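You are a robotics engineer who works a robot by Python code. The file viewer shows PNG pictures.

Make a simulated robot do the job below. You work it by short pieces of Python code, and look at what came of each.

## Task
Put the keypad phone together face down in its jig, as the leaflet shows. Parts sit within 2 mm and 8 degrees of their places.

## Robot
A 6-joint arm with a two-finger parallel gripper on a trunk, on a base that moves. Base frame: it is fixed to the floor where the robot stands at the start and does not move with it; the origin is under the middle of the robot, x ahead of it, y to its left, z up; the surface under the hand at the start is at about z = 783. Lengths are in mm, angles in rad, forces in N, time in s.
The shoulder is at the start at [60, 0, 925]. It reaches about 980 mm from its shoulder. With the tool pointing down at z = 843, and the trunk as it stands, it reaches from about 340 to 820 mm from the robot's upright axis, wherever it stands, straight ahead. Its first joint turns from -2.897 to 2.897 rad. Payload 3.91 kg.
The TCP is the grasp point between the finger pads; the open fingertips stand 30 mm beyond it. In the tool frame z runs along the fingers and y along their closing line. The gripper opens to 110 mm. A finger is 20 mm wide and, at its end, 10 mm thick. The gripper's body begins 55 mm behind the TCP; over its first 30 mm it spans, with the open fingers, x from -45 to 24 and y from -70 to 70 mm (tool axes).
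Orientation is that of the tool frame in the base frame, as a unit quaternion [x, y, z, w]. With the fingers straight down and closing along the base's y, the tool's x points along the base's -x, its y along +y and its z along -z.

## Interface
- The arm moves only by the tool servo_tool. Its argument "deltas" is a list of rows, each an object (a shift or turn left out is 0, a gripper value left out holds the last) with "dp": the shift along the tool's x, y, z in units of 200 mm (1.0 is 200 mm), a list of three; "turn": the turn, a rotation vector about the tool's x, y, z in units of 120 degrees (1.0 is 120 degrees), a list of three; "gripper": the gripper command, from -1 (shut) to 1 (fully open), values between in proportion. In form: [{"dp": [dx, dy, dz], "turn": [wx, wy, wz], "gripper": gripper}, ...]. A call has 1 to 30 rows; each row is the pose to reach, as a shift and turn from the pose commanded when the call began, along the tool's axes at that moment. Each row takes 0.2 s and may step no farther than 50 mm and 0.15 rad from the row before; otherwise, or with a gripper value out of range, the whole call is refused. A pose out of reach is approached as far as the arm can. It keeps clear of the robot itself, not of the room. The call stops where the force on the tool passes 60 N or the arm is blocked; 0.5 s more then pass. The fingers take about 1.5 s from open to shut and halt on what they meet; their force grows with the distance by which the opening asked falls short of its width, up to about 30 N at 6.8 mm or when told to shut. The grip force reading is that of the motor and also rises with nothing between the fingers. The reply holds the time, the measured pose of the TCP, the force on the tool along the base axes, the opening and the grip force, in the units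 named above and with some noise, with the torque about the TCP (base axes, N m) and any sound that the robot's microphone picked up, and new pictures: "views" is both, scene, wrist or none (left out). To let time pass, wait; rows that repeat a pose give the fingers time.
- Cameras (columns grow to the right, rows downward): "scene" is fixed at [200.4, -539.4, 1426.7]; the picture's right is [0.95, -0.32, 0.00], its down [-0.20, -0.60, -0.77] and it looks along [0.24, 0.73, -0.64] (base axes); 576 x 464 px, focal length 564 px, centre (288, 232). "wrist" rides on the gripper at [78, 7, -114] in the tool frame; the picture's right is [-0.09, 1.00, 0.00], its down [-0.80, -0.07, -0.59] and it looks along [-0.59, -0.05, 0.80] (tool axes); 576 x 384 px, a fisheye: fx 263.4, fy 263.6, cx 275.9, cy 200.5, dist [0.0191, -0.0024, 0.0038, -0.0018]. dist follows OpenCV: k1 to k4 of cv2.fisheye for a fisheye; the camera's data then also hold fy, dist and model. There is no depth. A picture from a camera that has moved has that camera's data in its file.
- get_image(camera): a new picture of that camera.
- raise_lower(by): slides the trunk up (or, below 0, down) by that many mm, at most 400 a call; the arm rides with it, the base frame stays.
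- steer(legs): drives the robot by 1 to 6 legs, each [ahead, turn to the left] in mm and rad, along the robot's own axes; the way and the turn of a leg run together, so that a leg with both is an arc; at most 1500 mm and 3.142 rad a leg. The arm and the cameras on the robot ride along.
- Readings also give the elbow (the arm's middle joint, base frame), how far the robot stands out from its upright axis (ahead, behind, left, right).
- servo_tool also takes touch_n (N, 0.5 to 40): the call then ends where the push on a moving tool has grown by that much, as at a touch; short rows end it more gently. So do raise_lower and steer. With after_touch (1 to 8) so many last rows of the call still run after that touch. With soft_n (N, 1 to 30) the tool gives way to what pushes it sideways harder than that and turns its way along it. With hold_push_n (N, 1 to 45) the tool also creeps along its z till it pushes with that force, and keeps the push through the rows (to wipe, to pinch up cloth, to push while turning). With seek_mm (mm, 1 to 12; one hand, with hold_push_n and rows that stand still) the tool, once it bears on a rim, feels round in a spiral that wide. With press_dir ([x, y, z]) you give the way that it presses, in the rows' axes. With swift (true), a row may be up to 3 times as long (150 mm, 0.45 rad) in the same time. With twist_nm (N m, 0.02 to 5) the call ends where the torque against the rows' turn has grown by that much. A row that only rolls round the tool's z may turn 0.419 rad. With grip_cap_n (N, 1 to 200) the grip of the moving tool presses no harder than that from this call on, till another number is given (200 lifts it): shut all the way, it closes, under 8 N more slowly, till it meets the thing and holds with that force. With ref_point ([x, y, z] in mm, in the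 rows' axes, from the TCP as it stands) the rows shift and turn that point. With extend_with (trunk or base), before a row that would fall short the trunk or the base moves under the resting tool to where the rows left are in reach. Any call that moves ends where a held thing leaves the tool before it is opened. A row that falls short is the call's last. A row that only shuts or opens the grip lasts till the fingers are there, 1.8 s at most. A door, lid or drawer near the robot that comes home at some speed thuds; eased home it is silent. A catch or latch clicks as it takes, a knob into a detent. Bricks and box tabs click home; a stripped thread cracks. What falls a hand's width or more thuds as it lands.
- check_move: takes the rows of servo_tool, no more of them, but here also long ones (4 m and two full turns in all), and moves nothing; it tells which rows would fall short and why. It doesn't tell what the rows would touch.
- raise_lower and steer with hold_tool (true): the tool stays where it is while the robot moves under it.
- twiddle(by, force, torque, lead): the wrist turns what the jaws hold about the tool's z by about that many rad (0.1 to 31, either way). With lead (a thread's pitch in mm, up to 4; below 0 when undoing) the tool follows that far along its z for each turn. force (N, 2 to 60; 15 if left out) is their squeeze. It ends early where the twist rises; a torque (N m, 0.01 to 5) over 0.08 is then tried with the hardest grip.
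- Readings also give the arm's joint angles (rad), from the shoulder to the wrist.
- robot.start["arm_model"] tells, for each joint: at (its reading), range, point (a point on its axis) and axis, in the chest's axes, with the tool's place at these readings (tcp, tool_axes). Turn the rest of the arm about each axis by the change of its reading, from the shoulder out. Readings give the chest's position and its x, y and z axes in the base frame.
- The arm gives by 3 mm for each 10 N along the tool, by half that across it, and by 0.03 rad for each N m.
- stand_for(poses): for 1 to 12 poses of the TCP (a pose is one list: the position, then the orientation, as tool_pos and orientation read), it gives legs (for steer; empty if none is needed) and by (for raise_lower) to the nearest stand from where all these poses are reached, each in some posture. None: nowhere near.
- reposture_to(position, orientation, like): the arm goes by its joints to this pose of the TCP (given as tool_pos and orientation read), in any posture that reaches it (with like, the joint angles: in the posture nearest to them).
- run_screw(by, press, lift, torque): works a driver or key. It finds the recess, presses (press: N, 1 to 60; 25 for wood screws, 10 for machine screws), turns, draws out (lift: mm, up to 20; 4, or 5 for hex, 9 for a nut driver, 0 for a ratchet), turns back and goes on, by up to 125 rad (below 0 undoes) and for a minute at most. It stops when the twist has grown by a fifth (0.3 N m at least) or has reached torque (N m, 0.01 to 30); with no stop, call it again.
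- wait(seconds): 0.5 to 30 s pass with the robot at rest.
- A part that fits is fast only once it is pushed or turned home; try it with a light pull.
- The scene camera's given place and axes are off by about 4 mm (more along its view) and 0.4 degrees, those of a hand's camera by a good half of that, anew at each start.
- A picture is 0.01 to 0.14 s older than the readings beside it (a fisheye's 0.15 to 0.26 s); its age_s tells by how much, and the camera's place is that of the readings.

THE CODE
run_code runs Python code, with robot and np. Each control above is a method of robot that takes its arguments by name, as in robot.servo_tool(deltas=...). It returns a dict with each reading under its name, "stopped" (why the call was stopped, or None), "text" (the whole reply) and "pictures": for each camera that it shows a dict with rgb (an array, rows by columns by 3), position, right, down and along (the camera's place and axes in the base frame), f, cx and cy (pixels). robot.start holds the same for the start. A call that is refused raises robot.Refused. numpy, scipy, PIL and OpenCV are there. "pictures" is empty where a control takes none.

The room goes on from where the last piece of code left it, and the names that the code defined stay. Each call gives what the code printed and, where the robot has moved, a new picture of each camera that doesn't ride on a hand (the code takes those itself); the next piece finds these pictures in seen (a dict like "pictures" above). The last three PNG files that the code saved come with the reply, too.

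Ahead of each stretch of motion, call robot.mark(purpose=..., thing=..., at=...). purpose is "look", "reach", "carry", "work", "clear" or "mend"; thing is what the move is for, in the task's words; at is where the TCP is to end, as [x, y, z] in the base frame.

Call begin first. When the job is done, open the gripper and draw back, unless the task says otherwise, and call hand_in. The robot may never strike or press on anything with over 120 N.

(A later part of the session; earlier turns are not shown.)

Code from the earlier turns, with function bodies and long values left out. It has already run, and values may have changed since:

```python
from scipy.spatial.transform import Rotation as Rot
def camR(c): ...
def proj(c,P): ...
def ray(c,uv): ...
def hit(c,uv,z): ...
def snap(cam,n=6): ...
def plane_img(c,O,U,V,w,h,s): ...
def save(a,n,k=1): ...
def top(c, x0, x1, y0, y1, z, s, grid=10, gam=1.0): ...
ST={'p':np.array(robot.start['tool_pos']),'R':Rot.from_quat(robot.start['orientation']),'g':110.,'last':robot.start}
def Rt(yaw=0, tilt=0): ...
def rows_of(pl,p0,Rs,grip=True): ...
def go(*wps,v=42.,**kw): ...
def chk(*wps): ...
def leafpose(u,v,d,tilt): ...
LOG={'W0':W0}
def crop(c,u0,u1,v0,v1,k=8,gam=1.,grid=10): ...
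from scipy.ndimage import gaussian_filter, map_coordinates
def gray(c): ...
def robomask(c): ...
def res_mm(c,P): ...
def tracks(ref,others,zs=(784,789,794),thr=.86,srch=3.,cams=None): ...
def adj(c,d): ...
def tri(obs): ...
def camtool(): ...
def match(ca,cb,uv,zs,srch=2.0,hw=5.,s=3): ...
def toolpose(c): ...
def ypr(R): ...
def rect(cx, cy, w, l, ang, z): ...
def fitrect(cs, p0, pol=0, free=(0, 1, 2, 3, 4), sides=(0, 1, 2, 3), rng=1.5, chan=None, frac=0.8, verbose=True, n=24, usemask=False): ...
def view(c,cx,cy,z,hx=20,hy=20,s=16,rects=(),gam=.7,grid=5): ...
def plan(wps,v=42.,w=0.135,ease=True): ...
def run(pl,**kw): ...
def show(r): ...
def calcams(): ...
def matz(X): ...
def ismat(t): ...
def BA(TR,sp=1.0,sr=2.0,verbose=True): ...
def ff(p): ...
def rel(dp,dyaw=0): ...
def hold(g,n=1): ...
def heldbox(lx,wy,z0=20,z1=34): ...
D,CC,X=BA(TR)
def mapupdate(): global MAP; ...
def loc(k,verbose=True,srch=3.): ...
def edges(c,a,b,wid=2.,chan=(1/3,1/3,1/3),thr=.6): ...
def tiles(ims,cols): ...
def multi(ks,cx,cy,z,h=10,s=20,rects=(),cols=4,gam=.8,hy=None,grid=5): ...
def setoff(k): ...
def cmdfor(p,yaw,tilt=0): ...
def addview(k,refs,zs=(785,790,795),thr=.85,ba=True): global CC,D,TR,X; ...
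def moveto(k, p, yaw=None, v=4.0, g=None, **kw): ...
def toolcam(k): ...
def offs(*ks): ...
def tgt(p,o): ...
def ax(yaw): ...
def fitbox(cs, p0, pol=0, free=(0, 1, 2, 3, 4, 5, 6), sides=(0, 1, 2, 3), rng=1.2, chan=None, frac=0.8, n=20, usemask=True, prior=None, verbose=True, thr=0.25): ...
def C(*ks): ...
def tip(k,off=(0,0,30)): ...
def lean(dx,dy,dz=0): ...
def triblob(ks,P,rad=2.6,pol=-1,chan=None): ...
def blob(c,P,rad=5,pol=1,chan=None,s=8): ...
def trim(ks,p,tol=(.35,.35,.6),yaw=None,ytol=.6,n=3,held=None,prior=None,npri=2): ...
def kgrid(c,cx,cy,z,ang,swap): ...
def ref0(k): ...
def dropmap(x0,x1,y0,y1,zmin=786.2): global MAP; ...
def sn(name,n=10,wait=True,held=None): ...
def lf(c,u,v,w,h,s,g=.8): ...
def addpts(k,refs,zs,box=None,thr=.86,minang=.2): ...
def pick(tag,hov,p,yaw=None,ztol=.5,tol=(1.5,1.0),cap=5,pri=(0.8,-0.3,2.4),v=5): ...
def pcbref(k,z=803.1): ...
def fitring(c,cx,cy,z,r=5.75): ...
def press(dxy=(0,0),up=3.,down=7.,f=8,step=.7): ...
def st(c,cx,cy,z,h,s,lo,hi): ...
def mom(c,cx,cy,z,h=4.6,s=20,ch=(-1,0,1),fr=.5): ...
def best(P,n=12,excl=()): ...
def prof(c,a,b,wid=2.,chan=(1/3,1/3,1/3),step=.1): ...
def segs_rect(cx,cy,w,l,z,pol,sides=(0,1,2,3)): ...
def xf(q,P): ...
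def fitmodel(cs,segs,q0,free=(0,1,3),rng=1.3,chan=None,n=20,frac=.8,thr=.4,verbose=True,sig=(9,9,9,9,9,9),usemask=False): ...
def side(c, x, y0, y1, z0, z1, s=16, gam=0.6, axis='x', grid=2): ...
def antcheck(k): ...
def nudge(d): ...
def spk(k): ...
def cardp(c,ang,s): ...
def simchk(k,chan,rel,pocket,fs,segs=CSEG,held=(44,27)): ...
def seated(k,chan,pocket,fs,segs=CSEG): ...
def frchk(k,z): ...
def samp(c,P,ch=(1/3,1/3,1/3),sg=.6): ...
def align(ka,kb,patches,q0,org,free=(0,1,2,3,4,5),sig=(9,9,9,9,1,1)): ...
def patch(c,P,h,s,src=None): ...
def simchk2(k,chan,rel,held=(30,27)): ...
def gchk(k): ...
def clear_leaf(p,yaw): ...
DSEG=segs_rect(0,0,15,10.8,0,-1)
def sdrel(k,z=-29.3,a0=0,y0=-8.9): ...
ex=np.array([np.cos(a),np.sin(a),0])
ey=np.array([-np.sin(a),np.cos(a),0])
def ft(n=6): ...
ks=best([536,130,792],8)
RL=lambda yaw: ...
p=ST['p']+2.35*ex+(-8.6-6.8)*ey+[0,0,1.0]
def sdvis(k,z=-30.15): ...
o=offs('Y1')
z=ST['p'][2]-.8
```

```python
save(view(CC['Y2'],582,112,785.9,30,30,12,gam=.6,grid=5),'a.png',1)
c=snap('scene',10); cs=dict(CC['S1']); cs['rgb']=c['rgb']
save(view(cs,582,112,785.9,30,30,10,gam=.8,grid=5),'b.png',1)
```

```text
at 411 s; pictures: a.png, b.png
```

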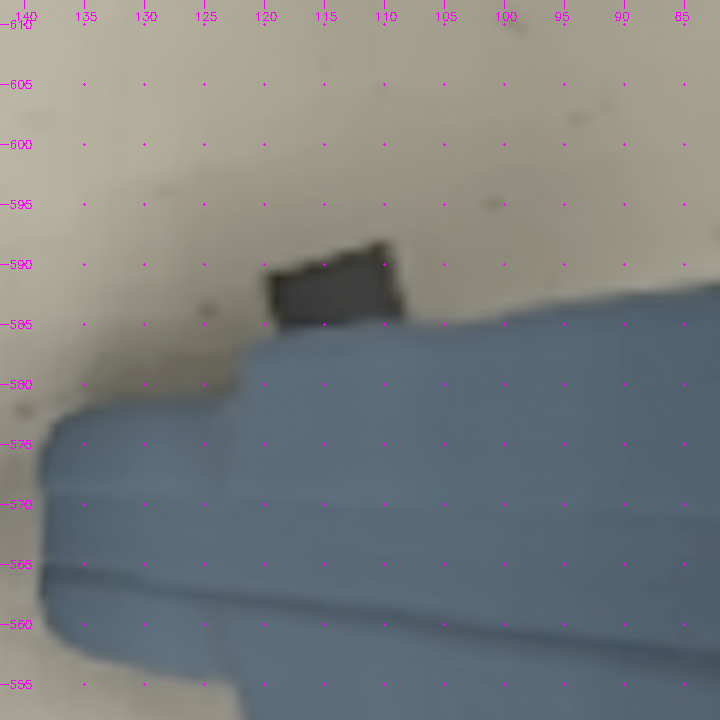

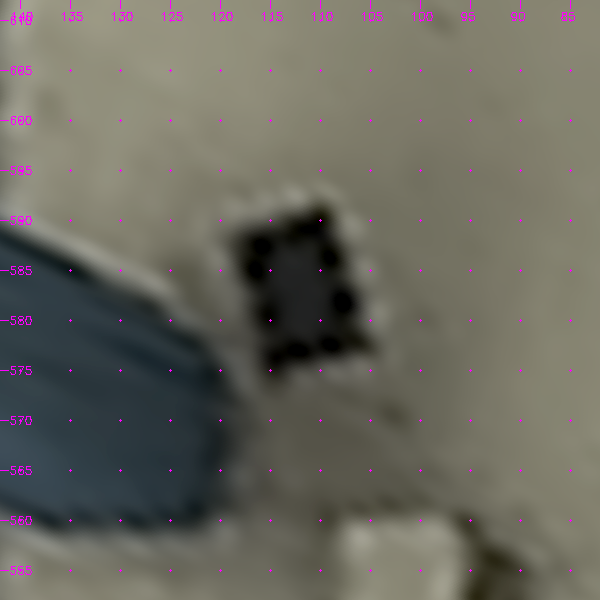

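```python
o=np.array([0.1,-.5,2.8])
r=go((ST['p']+[0,0,2.5],None,None,2.5),(tgt([585.1,106.3,818.6],o),RL(-74),None,12))
r=go((ST['p']+[0,0,-5],None,None,.7),touch_n=3)
sn('Y3',10); pt,_=loc('Y3'); sdvis('Y3')
```

```text
t 412.5 pos [586.5, 106.6, 816.0] ypr [-73.58, 0.07, -0.48] cmd [585.  106.8 815.8] F [-0.4, -0.3, -0.5] T [0.03, -0.01, 0.03] gap 0.0 gf 20.5
t 414.1 pos [586.1, 105.9, 812.8] ypr [-73.65, 0.0, -0.57] cmd [585.  106.8 812.8] F [0.1, 0.0, 1.5] T [0.0, 0.01, -0.02] gap 0.0 gf 20.2
   > stopped in row 5: the force on the tool changed by as much as was asked; the commanded pose now lies on the row's line, as far along as the tool got
  mean F [-0.24, -0.42, 0.59] pos [586.1, 105.9, 812.8] gap 0.0 gf 20.5 []
Y3 n 23 med 0.25 d [-0.7  1.2  0.6  8.9 -1.6 -0.7] TRUE [585.96 105.34 816.54] [-73.81   0.62  -0.36] read [586.1 105.9 812.8] cmd [585.  106.8 812.8]
near edge [[(13.1, 5.3)], [(12.9, 7.9)], [(12.6, 5.5), (18.8, 1.2)]] ends [(-7.7, -5.1), (6.9, 5.4)]
at 415 s; pictures: scene, a.png
```

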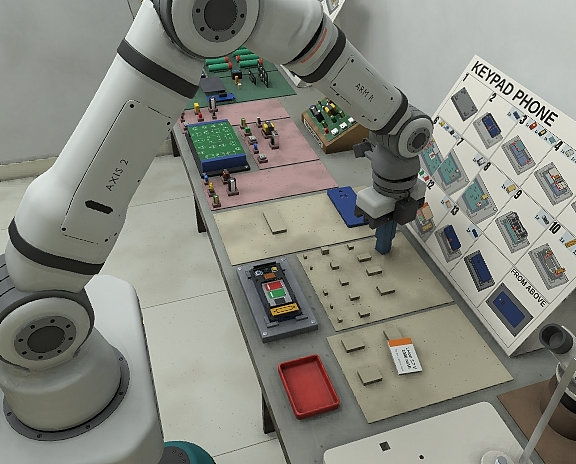

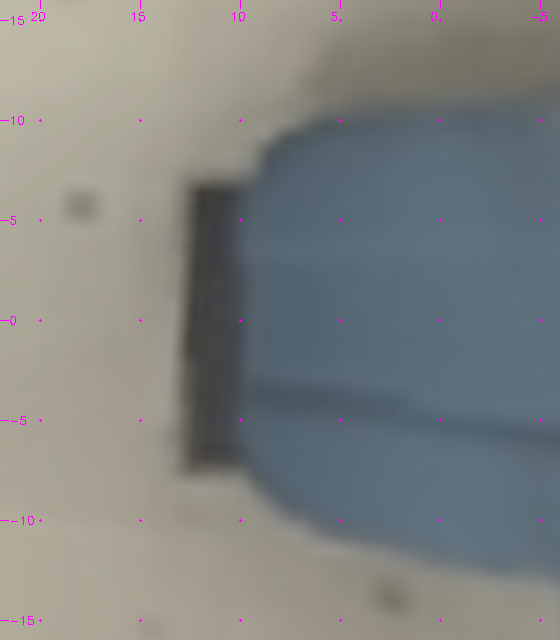

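```python
z=811.2; o=np.array([.4,-1.0,0])
r=go((np.r_[ST['p'][:2],z],None,None,.9),(np.r_[np.array([571,129.5])-o[:2],z],RL(-88.5),None,3.0))
sn('Y4',10); pt,_=loc('Y4'); sdvis('Y4')
print('groove in tool frame',edges(toolcam('Y4'),(14,9,-31.15),(14,24,-31.15),2,thr=1.2),edges(toolcam('Y4'),(-14,9,-31.15),(-14,24,-31.15),2,thr=1.2))
```

```text
t 417.3 pos [572.8, 130.1, 814.3] ypr [-88.38, 0.08, -0.08] cmd [570.6 130.5 811.2] F [2.3, -2.8, 4.1] T [-0.12, -0.06, 0.01] gap 0.0 gf 20.6
  mean F [1.41, -2.07, 4.1] pos [571.7, 130.0, 813.5] gap 0.0 gf 20.8 []
Y4 n 20 med 0.09 d [-0.2 -0.7 -1.1 -0.7  0.3  0.1] TRUE [571.1  130.37 816.59] [-88.33   0.12   0.08] read [571.7 130.  813.5] cmd [570.6 130.5 811.2]
near edge [[(13.8, -1.7), (19.6, 1.4)], [(19.7, 2.6)], [(13.1, 1.8), (14.4, -1.8), (19.8, 1.6)]] ends []
groove in tool frame [(12.7, -4.0), (19.4, 3.8)] [(13.7, -5.7), (14.5, 2.8), (20.1, 5.2)]
at 418 s; pictures: scene, a.png
```

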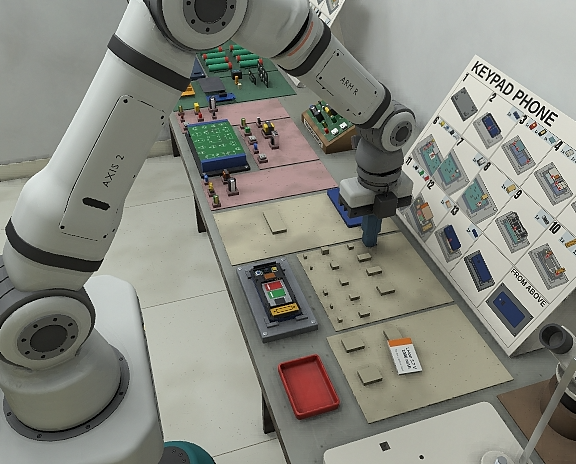

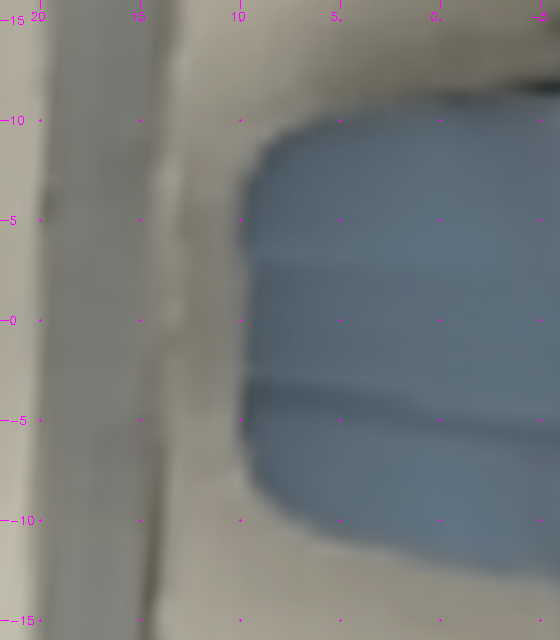

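```python
o=np.array([.4,-.6,3.0])
r=go((np.r_[ST['p'][:2],816.5],None,None,2.5),(tgt([575.5,108,819.5],o),RL(-90),None,9))
sn('Y5',10); pt,_=loc('Y5')
save(view(CC['Y5'],575,130,785.9,20,22,16,gam=.6,grid=5),'a.png',1)
```

```text
t 419.5 pos [574.2, 107.7, 817.4] ypr [-89.76, -0.16, -0.32] cmd [575.1 108.6 816.5] F [0.1, 0.5, -0.2] T [0.0, -0.02, -0.02] gap 0.0 gf 21.1
  mean F [-0.2, -0.28, 0.0] pos [574.1, 108.0, 817.5] gap 0.0 gf 21.1 []
Y5 n 19 med 0.08 d [-1.5  0.3 -0.4  1.8  0.7 -0.8] TRUE [575.15 108.97 820.06] [-89.72  -0.17  -0.25] read [574.1 108.  817.5] cmd [575.1 108.6 816.5]
at 420 s; pictures: scene, a.png
```

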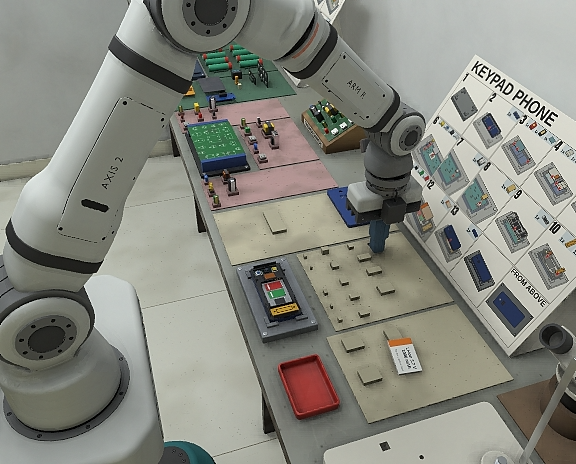

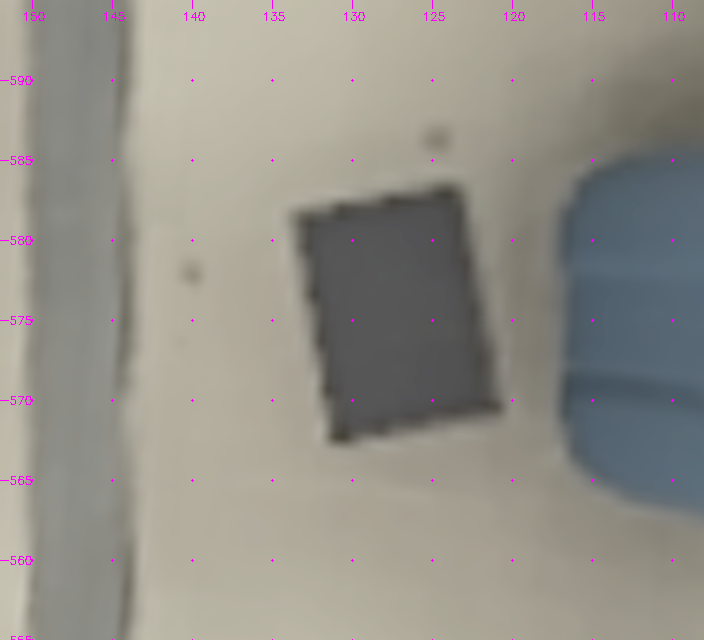

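```python
r=go((np.r_[ST['p'][:2],813.2],None,None,2.))
r=go((np.r_[ST['p'][:2],811.0],None,None,.7),(np.array([575.2,126.0,811.0]),None,None,2.2),touch_n=12)
sn('Y6',10); pt,_=loc('Y6')
def ychk(k,cx=575):
    print('edges',[edges(CC[k],(x,133,786),(x,153,786),1.2,thr=1.2) for x in(cx-4.5,cx+4.5)],'ends',edges(CC[k],(cx-12,141,786),(cx+12,141,786),1,thr=1.5))
    print('groove',[edges(CC[k],(x,139,785),(x,153,785),2,thr=1.2) for x in(cx-14,cx+14)])
    save(view(CC[k],cx,141,786,16,16,20,gam=.6,grid=5),'a.png',1)
ychk('Y6')
```

```text
t 420.7 pos [574.6, 108.0, 813.6] ypr [-89.76, -0.24, -0.24] cmd [575.1 108.6 813.2] F [-0.6, -0.2, -1.3] T [0.01, -0.02, -0.01] gap 0.0 gf 20.5
t 423.6 pos [575.5, 125.8, 813.4] ypr [-89.68, -0.32, -0.16] cmd [575.2 126.  811. ] F [0.1, -1.9, 2.3] T [-0.07, -0.03, -0.03] gap 0.0 gf 20.5
  mean F [0.47, -2.97, 3.43] pos [575.5, 125.9, 813.4] gap 0.0 gf 20.2 []
Y6 n 2 med 0.32 d [-0.9 -1.7 -0.6  0.5 -0.4 -0.1] TRUE [575.33 125.98 814.13] [-89.81  -0.2   -0.03] read [575.5 125.9 813.4] cmd [575.2 126.  811. ]
edges [[(136.9, 5.7), (140.1, -7.2), (150.6, -1.7), (151.9, 8.9)], [(136.9, 3.4), (139.4, -4.6), (151.8, 6.8)]] ends [(567.8, -6.6), (582.4, 5.1)]
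groove [[(145.0, -5.4), (146.2, 1.5), (151.7, 5.8)], [(145.2, -3.1), (151.4, 4.9)]]
at 424 s; pictures: scene, a.png
```

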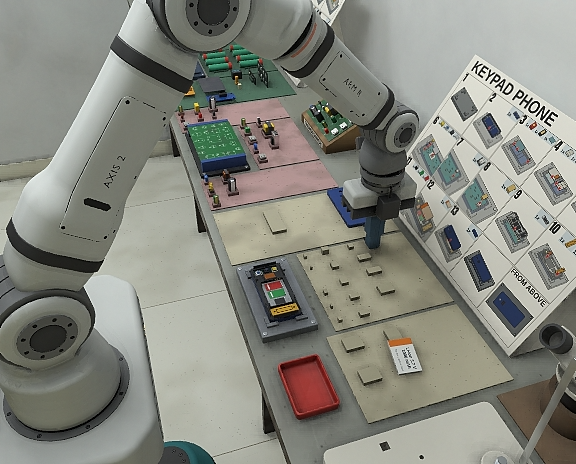

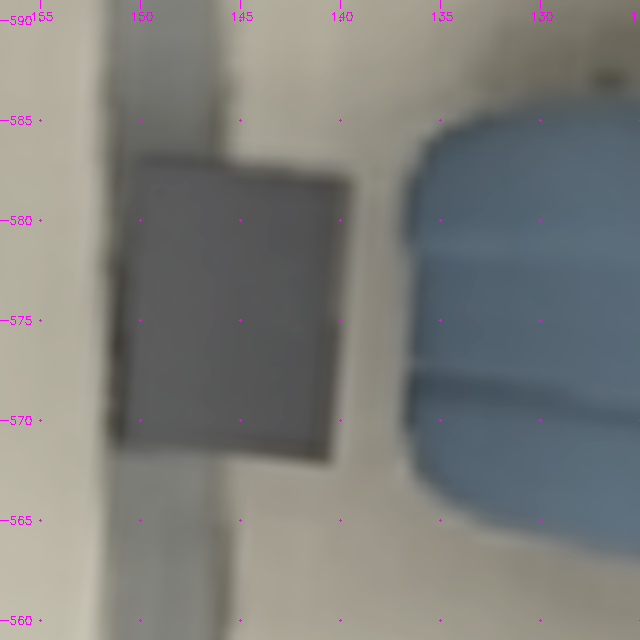

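```python
sn('Y7',24,wait=False); c=toolcam('Y7'); zm=-30.15
for x in (-5,0,5): print(x,edges(c,(x,8,zm+1),(x,30,zm+1),1.2,thr=.5))
print('groove',[edges(c,(x,14,zm),(x,30,zm),2,thr=1.2) for x in(-14,14)])
for y in (15,18,21,23.5): print('ends',y,edges(c,(-12,y,zm+1),(12,y,zm+1),.7,thr=1.2))
save(st(c,0,19,zm+1,12,36,10,170),'a.png',1)
c=snap('scene',16); cs=dict(CC['S1']); cs['rgb']=c['rgb']
print(proj(cs,np.array([575,143,786.])))
```

```text
-5 [(9.2, -0.5), (10.5, 5.4), (12.5, 0.6), (13.8, -7.1), (24.3, -1.6), (25.6, 8.7)]
0 [(8.8, -0.5), (10.1, 4.2), (12.0, 0.5), (13.4, -5.2), (24.0, -1.4), (25.3, 7.6)]
5 [(9.5, -0.7), (10.5, 3.6), (13.0, -4.5), (25.4, 6.7)]
groove [[(18.6, -5.4), (19.9, 1.5), (25.5, 5.8)], [(18.9, -3.0), (25.1, 4.7)]]
ends 15 [(-7.6, -8.0), (7.4, 5.1)]
ends 18 [(-7.3, -7.2), (7.7, 6.1)]
ends 21 [(-7.0, -3.1), (8.0, 1.6)]
ends 23.5 [(-7.1, -2.5), (8.1, 1.3)]
[367.66081822 237.94305692]
at 424 s; pictures: a.png
```

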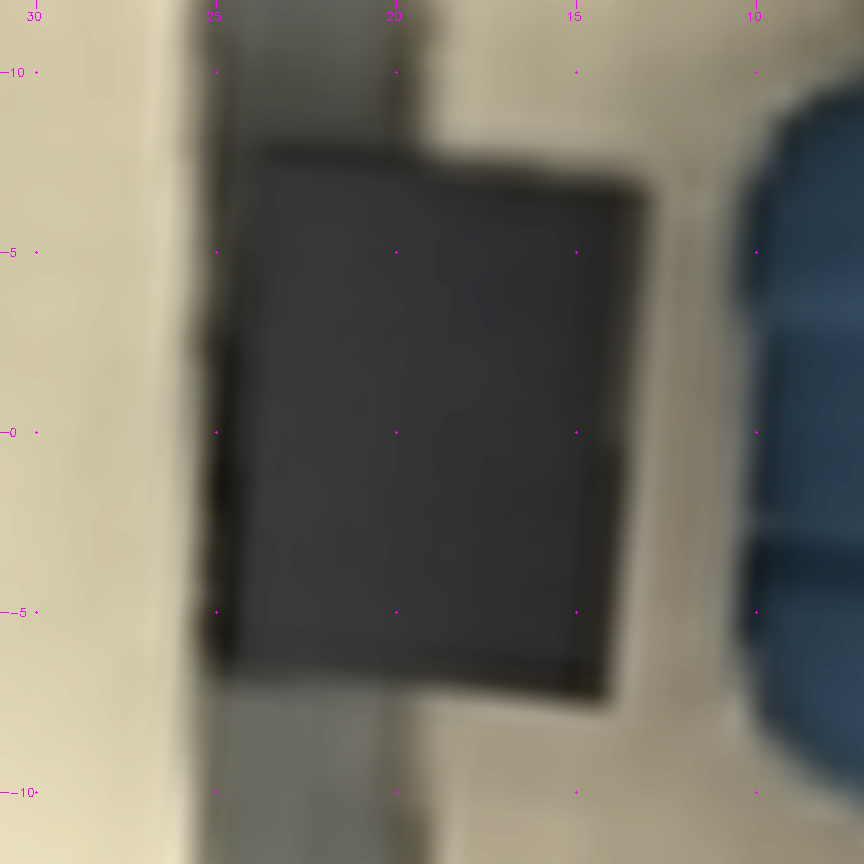

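```python
r=go((ST['p']+[0,0,1.0],None,None,1.),(ST['p']+[0,2.9,1.0],None,None,.5),touch_n=4)
def ych(k):
    sn(k,20); c=toolcam(k); zm=-30.15
    for x in (-5,0,5): print(x,edges(c,(x,8,zm+1),(x,30,zm+1),1.2,thr=.9))
    print('groove',[edges(c,(x,11,zm),(x,30,zm),2,thr=1.2) for x in(-14,14)])
    save(st(c,0,17,zm+1,12,30,10,170),'a.png',1)
ych('Y8')
```

```text
t 425.8 pos [574.2, 128.2, 812.3] ypr [-89.68, -0.24, -0.24] cmd [575.2 128.9 812. ] F [0.5, -0.9, 0.6] T [0.0, -0.03, -0.01] gap 0.0 gf 20.7
  mean F [0.0, -0.61, 0.16] pos [574.2, 128.2, 812.3] gap 0.0 gf 20.6 []
-5 [(21.7, 5.7)]
0 [(21.6, 6.9)]
5 [(9.7, -1.1), (21.8, 5.9)]
groove [[(15.3, -2.0), (21.7, 5.9)], [(15.0, -5.6), (15.9, 1.3), (21.6, 4.0)]]
at 426 s; pictures: scene, a.png
```

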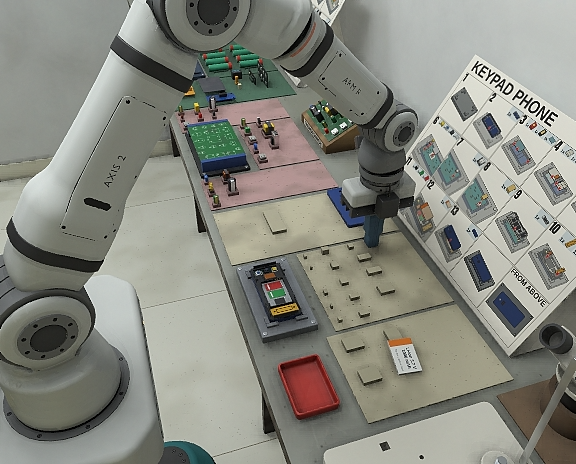

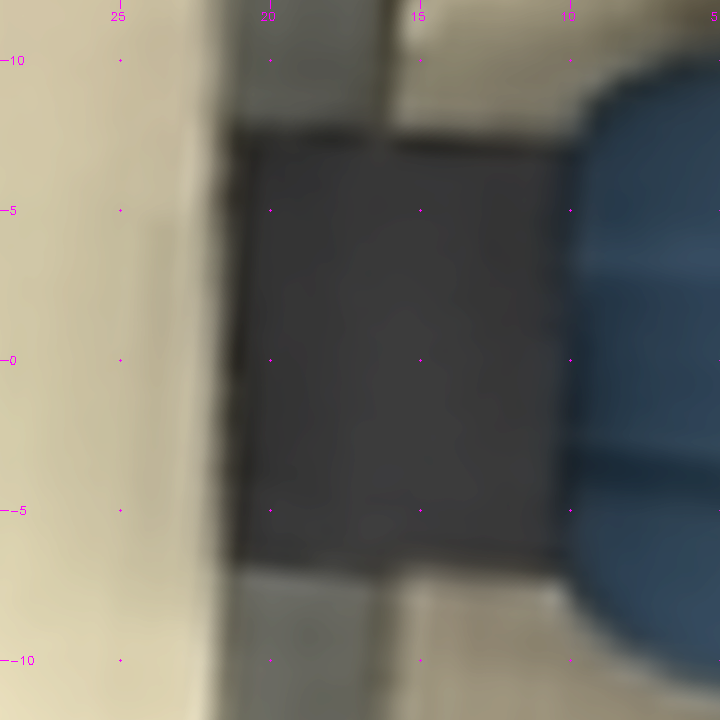

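```python
sn('Y9',20,wait=False)
c=toolcam('Y9')
save(LOG['Y9']['rgb'],'b.png',2)
save(st(c,0,12,-29.15,16,24,10,170),'a.png',1)
s=snap('scene',8); save(s['rgb'],'c.png',2)
```

```text
at 426 s; pictures: b.png, a.png, c.png
```

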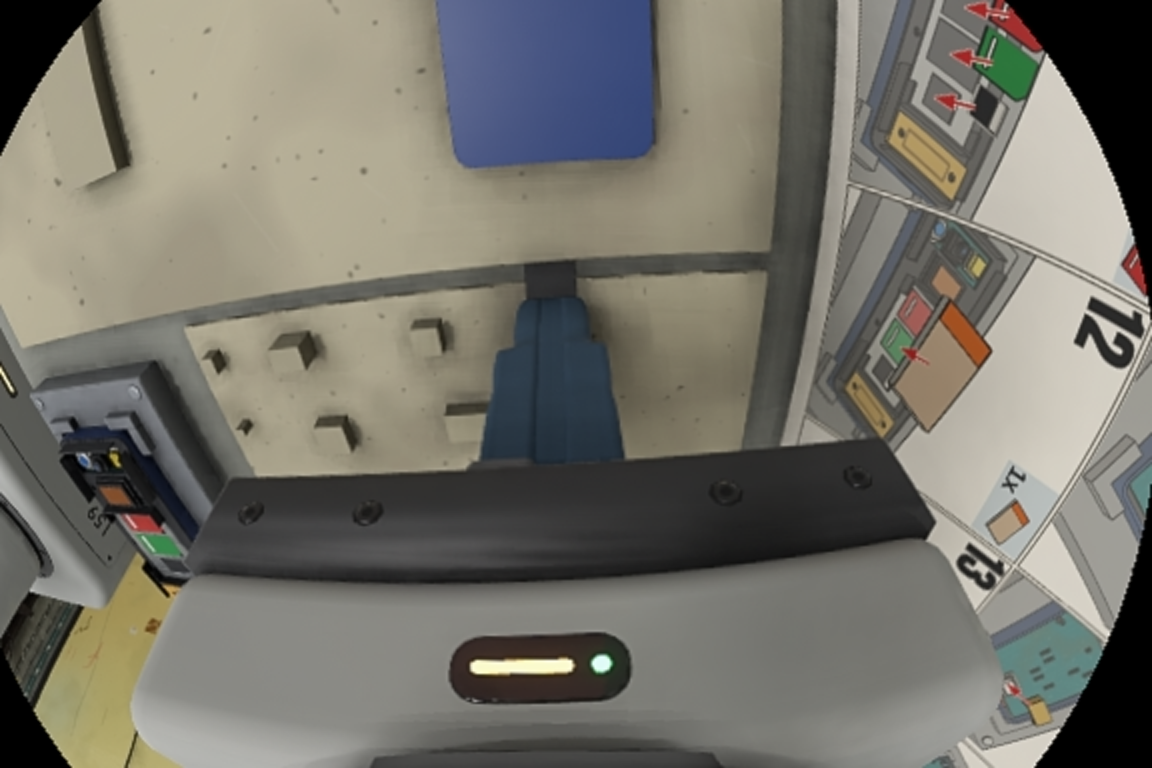

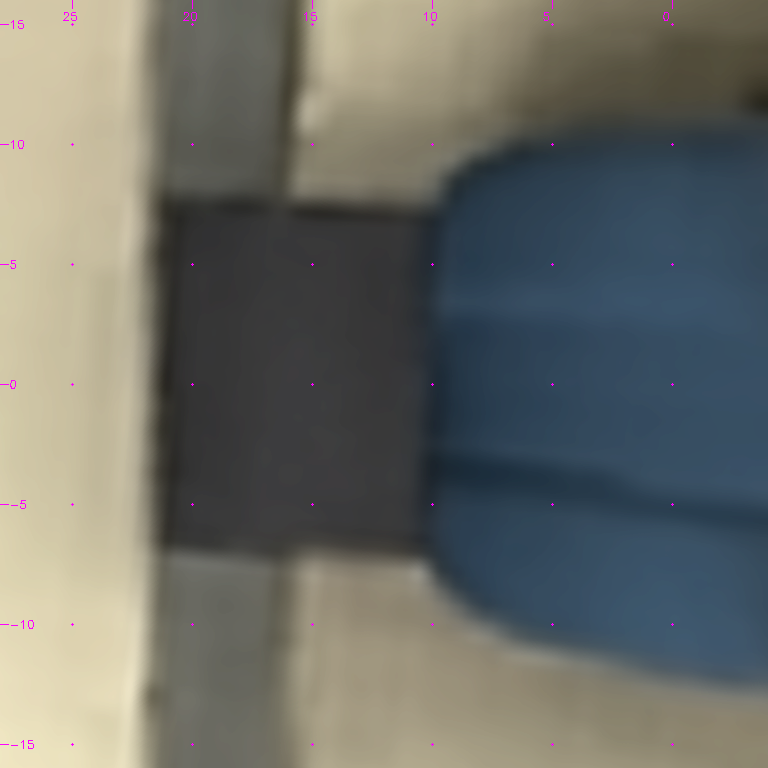

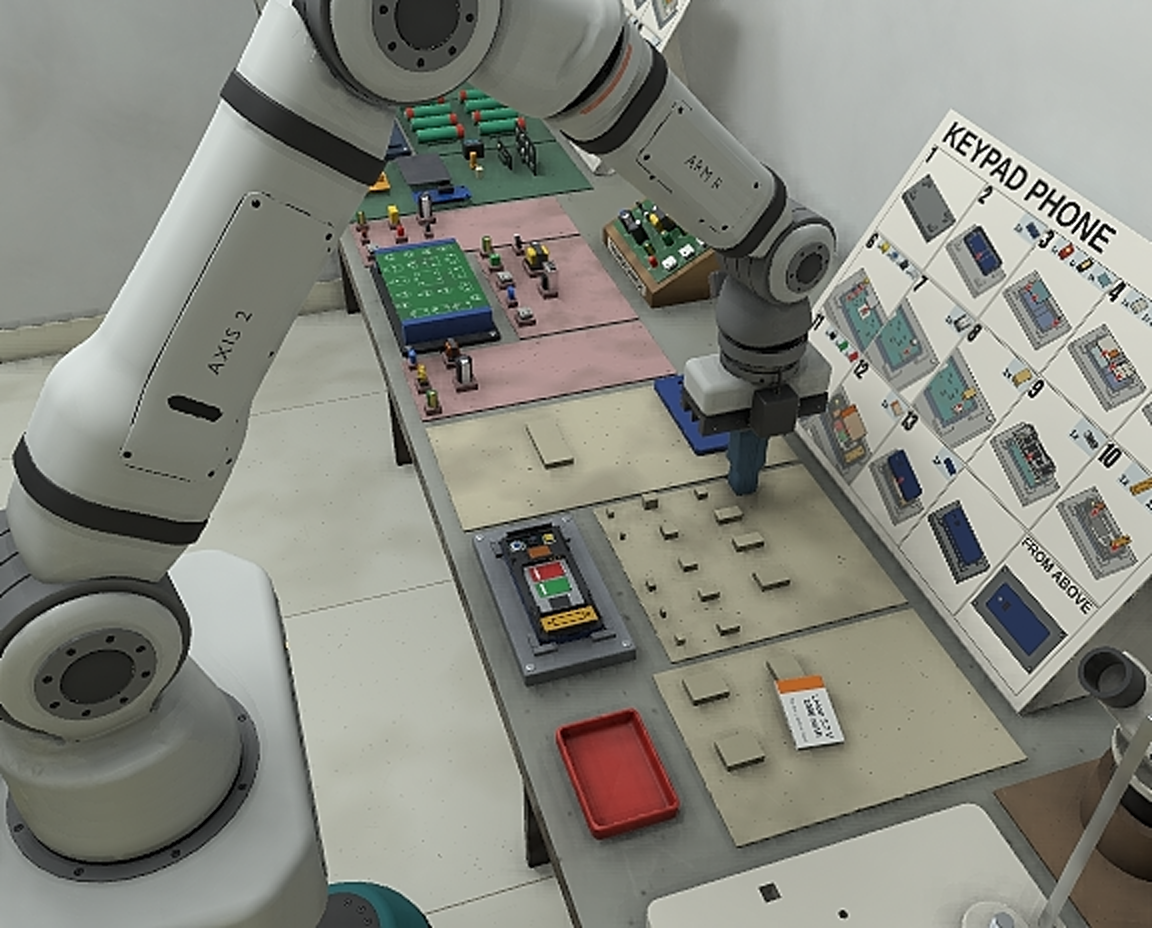

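```python
robot.mark(purpose='mend',thing='microSD card',at=[575,122,816])
go((ST['p']+[0,-6,0.8],None,0,4))
sn('Y10',20)
c=toolcam('Y10')
save(st(c,0,20,-30,14,28,10,170),'a.png',1)
save(LOG['Y10']['rgb'][100:200,220:340],'b.png',8)
```

```text
t 427.2 pos [574.3, 122.2, 814.1] ypr [-89.68, -0.24, -0.24] cmd [575.2 122.9 812.8] F [-0.3, -0.8, -0.3] T [0.02, -0.02, 0.01] gap 0.0 gf 20.2
  mean F [-0.16, 0.2, -0.22] pos [574.3, 122.3, 814.2] gap 0.0 gf 20.5 []
at 428 s; pictures: scene, a.png, b.png
```

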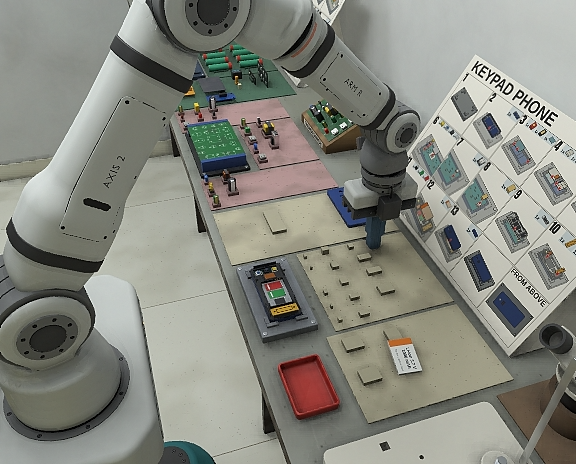

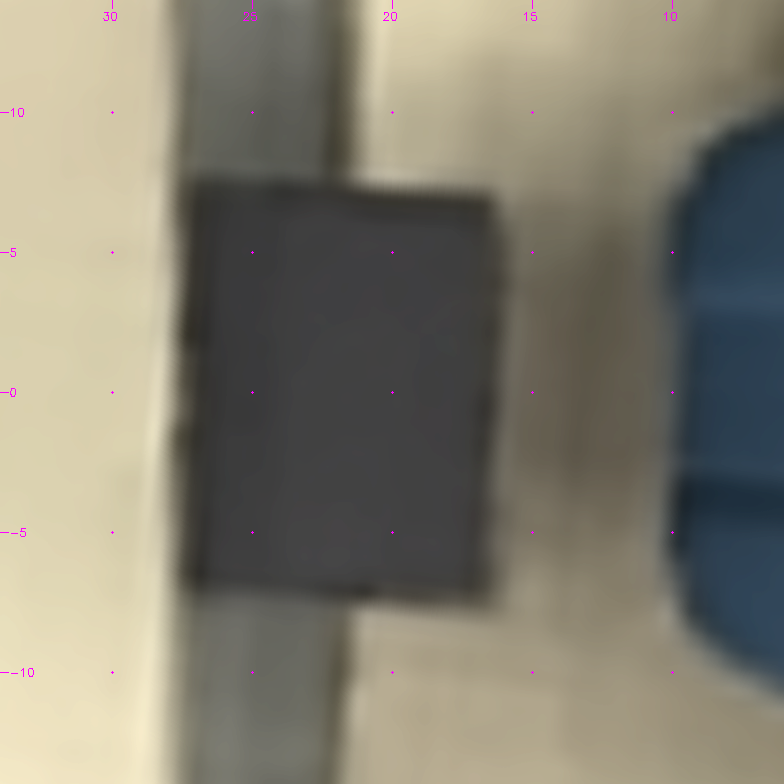

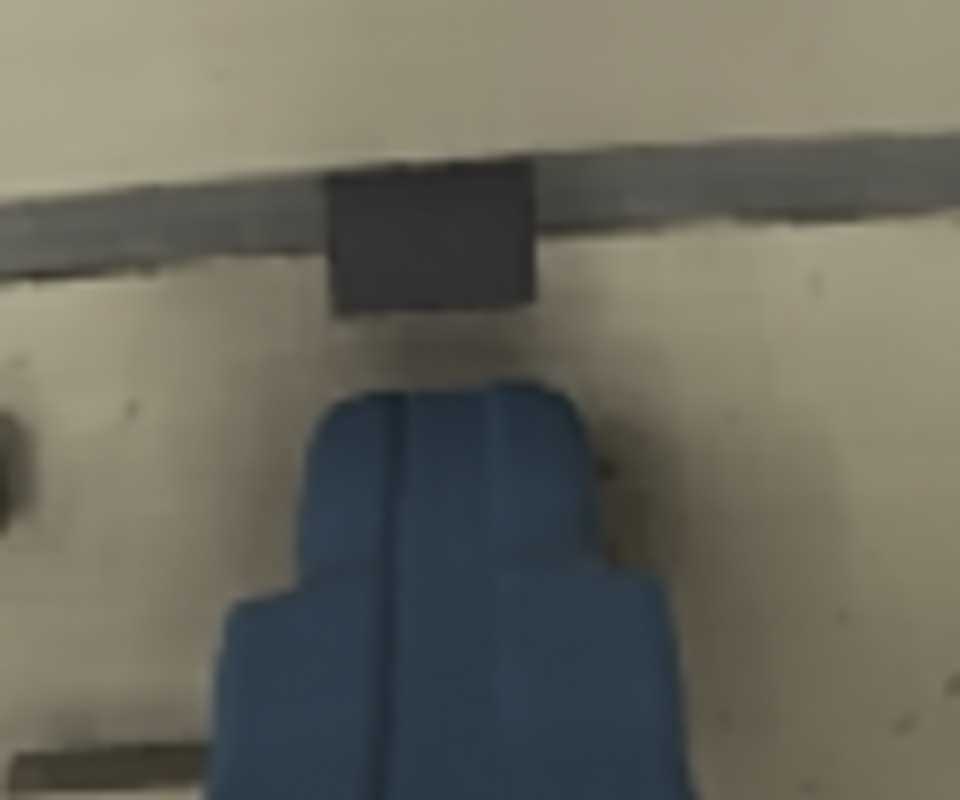

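```python
ims=[]
for k in ['Y2','Y3','Y4','Y5','Y6','Y7','Y8','Y9','Y10']:
    if k not in LOG: continue
    c=toolcam(k)
    def col(x,y,z=-29.2):
        P=np.array([[x+dx,y+dy,z] for dx in(-2,0,2) for dy in(-1,0,1)]); uv=proj(c,P)
        return np.array([map_coordinates(c['rgb'][...,i],[uv[:,1],uv[:,0]],order=1).mean() for i in range(3)]).round(1)
    yy=21.5 if k=='Y10' else 15.5
    print(k,np.round(LOG[k]['tp'],1),col(0,yy),col(0,38),col(15,36))
    ims.append(st(c,0,19,-29.2,12,14,20,100))
save(tiles(ims,5),'a.png',1)
c=toolcam('Y10'); zm=-30.15-1.8
for y in (17,18,19,20,23.5,24.5,25.5,26.5): print(y,edges(c,(-11,y,zm+1),(11,y,zm+1),.4,thr=.9))
for x in (-5,0,5): print(x,edges(c,(x,11,zm+1),(x,32,zm+1),1.5,thr=.9))
print('groove',[edges(c,(x,15,zm),(x,32,zm),2,thr=1.2) for x in(-14,14)])
```

```text
Y2 [568.4 129.7 813.3] [94.4 90.8 79.2] [150.9 144.7 123.6] [146.6 140.3 119.4]
Y3 [586.1 105.9 812.8] [115.9 110.1  95.3] [139.7 132.7 113.9] [110.  107.5  95.6]
Y4 [571.7 130.  813.5] [77.7 76.6 69.1] [145.4 139.5 119. ] [143.7 136.8 116.9]
Y5 [574.1 108.  817.5] [52.4 50.9 47.3] [91.9 91.7 84. ] [125.8 121.6 105.8]
Y6 [575.5 125.9 813.4] [39.8 40.  39.9] [147.8 141.9 120.7] [149.  141.5 121. ]
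Y7 [575.5 125.9 813.4] [38.8 39.  39. ] [145.6 139.7 118.9] [146.9 139.3 119.1]
Y8 [574.2 128.2 812.3] [47.8 47.8 48.2] [143.8 137.9 117.5] [145.6 138.3 118. ]
Y9 [574.2 128.2 812.3] [48.4 48.4 48.7] [145.2 139.3 118.6] [146.9 139.6 119.1]
Y10 [574.3 122.3 814.2] [52.  51.9 52.2] [149.7 143.6 122.2] [149.3 141.7 121.2]
17 [(-8.0, -4.2), (7.2, 6.0)]
18 [(-7.9, -5.1), (7.2, 7.0)]
19 [(-7.8, -5.8), (7.3, 8.3)]
20 [(-7.7, -6.2), (7.3, 8.3)]
23.5 [(-7.4, -2.0), (7.6, 2.7)]
24.5 [(-7.3, -2.3), (7.6, 2.4)]
25.5 [(-7.2, -2.2), (7.7, 2.5)]
26.5 [(-7.2, -2.2), (7.7, 2.5)]
-5 [(16.1, -2.6), (27.5, 7.5)]
0 [(15.8, -3.0), (27.5, 8.7)]
5 [(15.6, -2.2), (27.3, 7.5)]
groove [[(21.1, -4.1), (27.1, 4.9)], [(20.4, -5.0), (21.9, 1.3), (27.3, 4.9)]]
at 428 s; pictures: a.png
```

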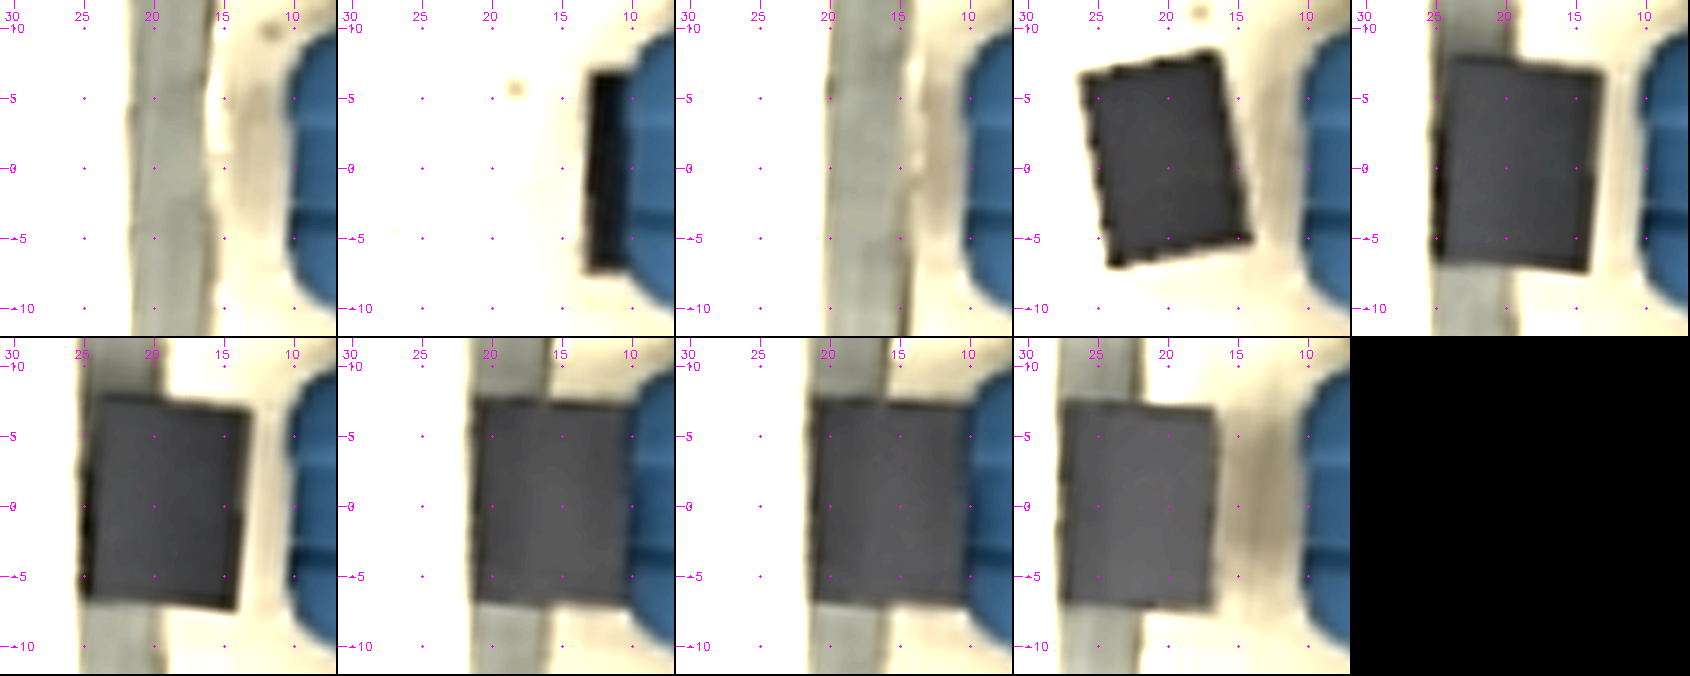

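```python
robot.mark(purpose='reach',thing='microSD card',at=[575,145,815.5])
run(hold(22),grip_cap_n=200)
go(((574.9,140,812.8),RL(-92.7),22,9),((574.9,145.7,812.1),RL(-92.7),22,4))
sn('Z1',16)
c=toolcam('Z1')
save(st(c,0,0,-29,18,22,10,170),'a.png',1)
for y in (-6,-4,-2,0,2): print(y,edges(c,(-14,y,-28.5),(14,y,-28.5),.6,thr=.9))
for x in (-5,0,5): print(x,edges(c,(x,-14,-28.5),(x,10,-28.5),1.5,thr=.9))
```

```text
t 428.5 pos [574.5, 122.4, 814.0] ypr [-89.68, -0.24, -0.24] cmd [575.2 122.9 812.8] F [0.1, 0.1, -0.1] T [-0.02, 0.02, 0.01] gap 22.1 gf 0.0
   > mean force: [-0.01, 0.06, 0.02]
t 429.7 pos [575.4, 144.9, 812.6] ypr [-92.43, -0.17, -0.16] cmd [574.9 145.7 812.1] F [1.3, -0.1, 1.5] T [-0.03, 0.0, 0.03] gap 22.1 gf 0.3
  mean F [-0.17, -0.31, 0.11] pos [575.2, 145.0, 812.6] gap 22.1 gf 0.1 []
-6 [(-12.5, -1.2), (-7.5, -1.1), (7.5, 2.0), (11.1, -1.3)]
-4 [(-7.2, -1.4), (7.6, 2.4), (11.2, -1.1)]
-2 [(-13.2, -1.0), (7.6, 2.8)]
0 [(-11.6, -1.8), (-8.6, 0.9), (7.7, 1.4), (11.3, 1.2)]
2 [(-13.7, -1.1), (-11.4, -2.1), (11.5, 1.8)]
-5 [(-6.8, -1.8), (5.4, 4.5)]
0 [(-6.7, -2.4), (5.7, 4.9)]
5 [(-6.1, -2.0), (6.0, 4.8)]
at 430 s; pictures: scene, a.png
```

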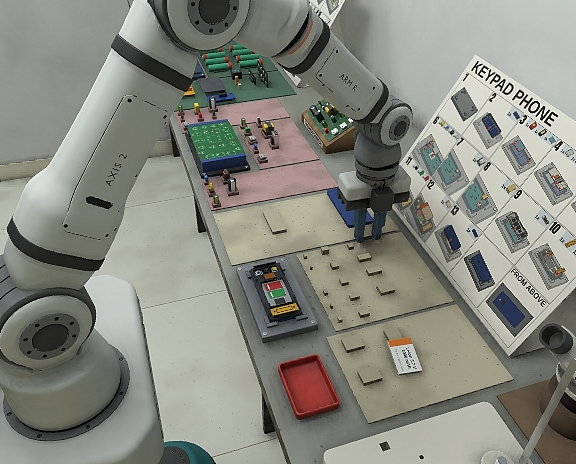

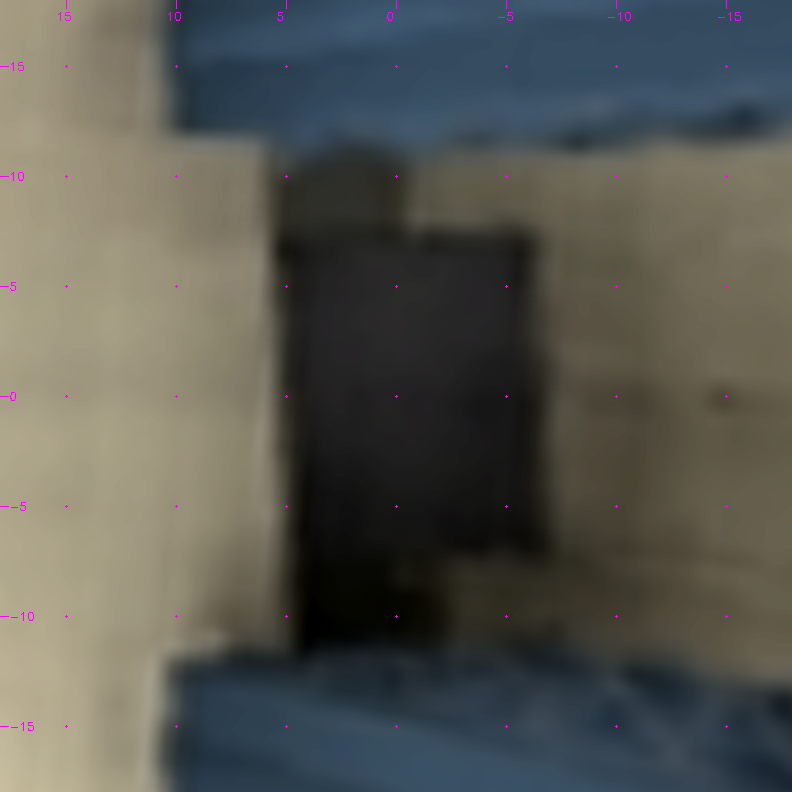

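```python
run(hold(11.5),grip_cap_n=3)
sn('Z2',12)
c=toolcam('Z2')
save(st(c,0,0,-29,18,22,0,140),'a.png',1)
for x in (-4,0,4): print(x,edges(c,(x,-14,-28.5),(x,10,-28.5),1.5,thr=.6))
```

```text
t 431.2 pos [575.6, 145.0, 812.6] ypr [-92.43, -0.08, -0.08] cmd [574.9 145.7 812.1] F [-0.1, 0.5, 0.8] T [-0.01, 0.0, 0.02] gap 14.7 gf 4.8
   > mean force: [0.05, 0.04, 0.51]
  mean F [0.08, -0.08, 1.03] pos [575.6, 145.0, 812.6] gap 14.6 gf 4.9 []
-4 [(-6.4, -2.4), (5.4, 3.4), (8.2, 1.1)]
0 [(-6.6, -2.2), (5.7, 4.9)]
4 [(-11.6, -0.6), (-5.9, -1.4), (5.7, 3.3)]
at 432 s; pictures: scene, a.png
```

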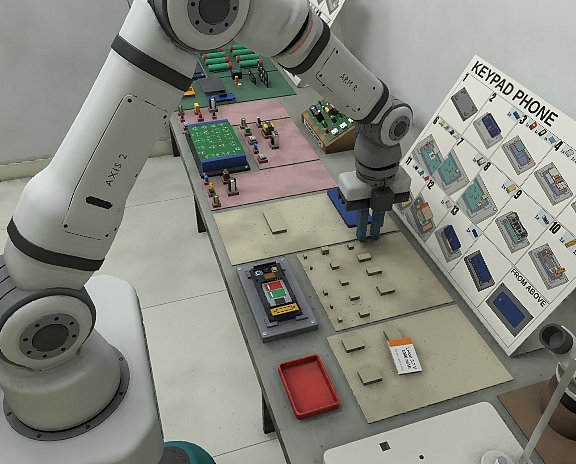

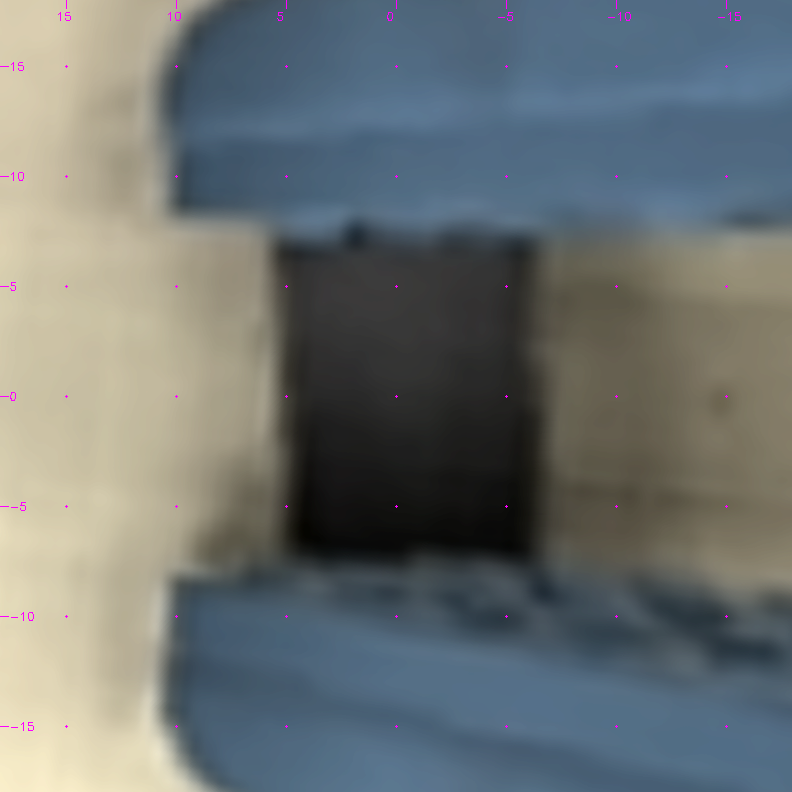

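```python
def LR(lean,yaw=-90): return Rot.from_euler('x',lean,degrees=True)*RL(yaw)
def fp(P,u,w,lean,yaw=-90):
    # TCP such that finger-frame point (u toward camera, w above tips) is at P
    R=LR(lean,yaw); return np.array(P,float)-R.apply([u,0,30.15-w]),R
print(RL(-90).apply([1,0,0]), LR(19).apply([0,0,-1]))
OFF=np.array([0.5,-0.4,2.7])
p,R=fp((535.5,129.9,799),-1.1,0.05,19)
p2,R2=fp((535.5,124,786),-10.3,0,50)
print(p,p2)
print(robot.check_move(deltas=rows_of([(p-OFF,R,11.5),(p2-OFF,R2,11.5)],ST['p'],ST['R']))['text'][:600])
robot.mark(purpose='mend',thing='microSD card',at=p.round(1).tolist())
go((ST['p']+[0,-0.3,4],None,None,2),(ST['p']+[-3,-2,13],None,None,9),(p-OFF,R,None,14))
sn('Z3',16)
c=toolcam('Z3')
save(st(c,0,0,-29,18,22,0,160),'a.png',1); save(LOG['Z3']['rgb'],'b.png',2)
for x in (-4,0,4): print(x,edges(c,(x,-14,-28.5),(x,10,-28.5),1.5,thr=.6))
```

```text
[-0.  1.  0.] [ 0.00261799 -0.32556704  0.94551534]
[535.57880153 121.14050257 827.81813656] [535.57893243 107.52455157 813.27023778]
every row is in reach
t 434.1 pos [536.1, 120.7, 826.5] ypr [-89.63, 19.05, -0.27] cmd [535.1 121.5 825.1] F [-0.4, -0.1, 0.2] T [0.0, 0.02, -0.02] gap 14.6 gf 4.7
  mean F [0.2, -0.01, 0.03] pos [534.5, 122.0, 826.4] gap 14.6 gf 5.0 []
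-4 [(-6.3, -4.0), (6.1, 5.5), (8.5, 0.7)]
0 [(-6.6, -1.9), (6.2, 3.5)]
4 [(-11.5, -0.8), (6.2, 6.0)]
at 435 s; pictures: scene, a.png, b.png
```

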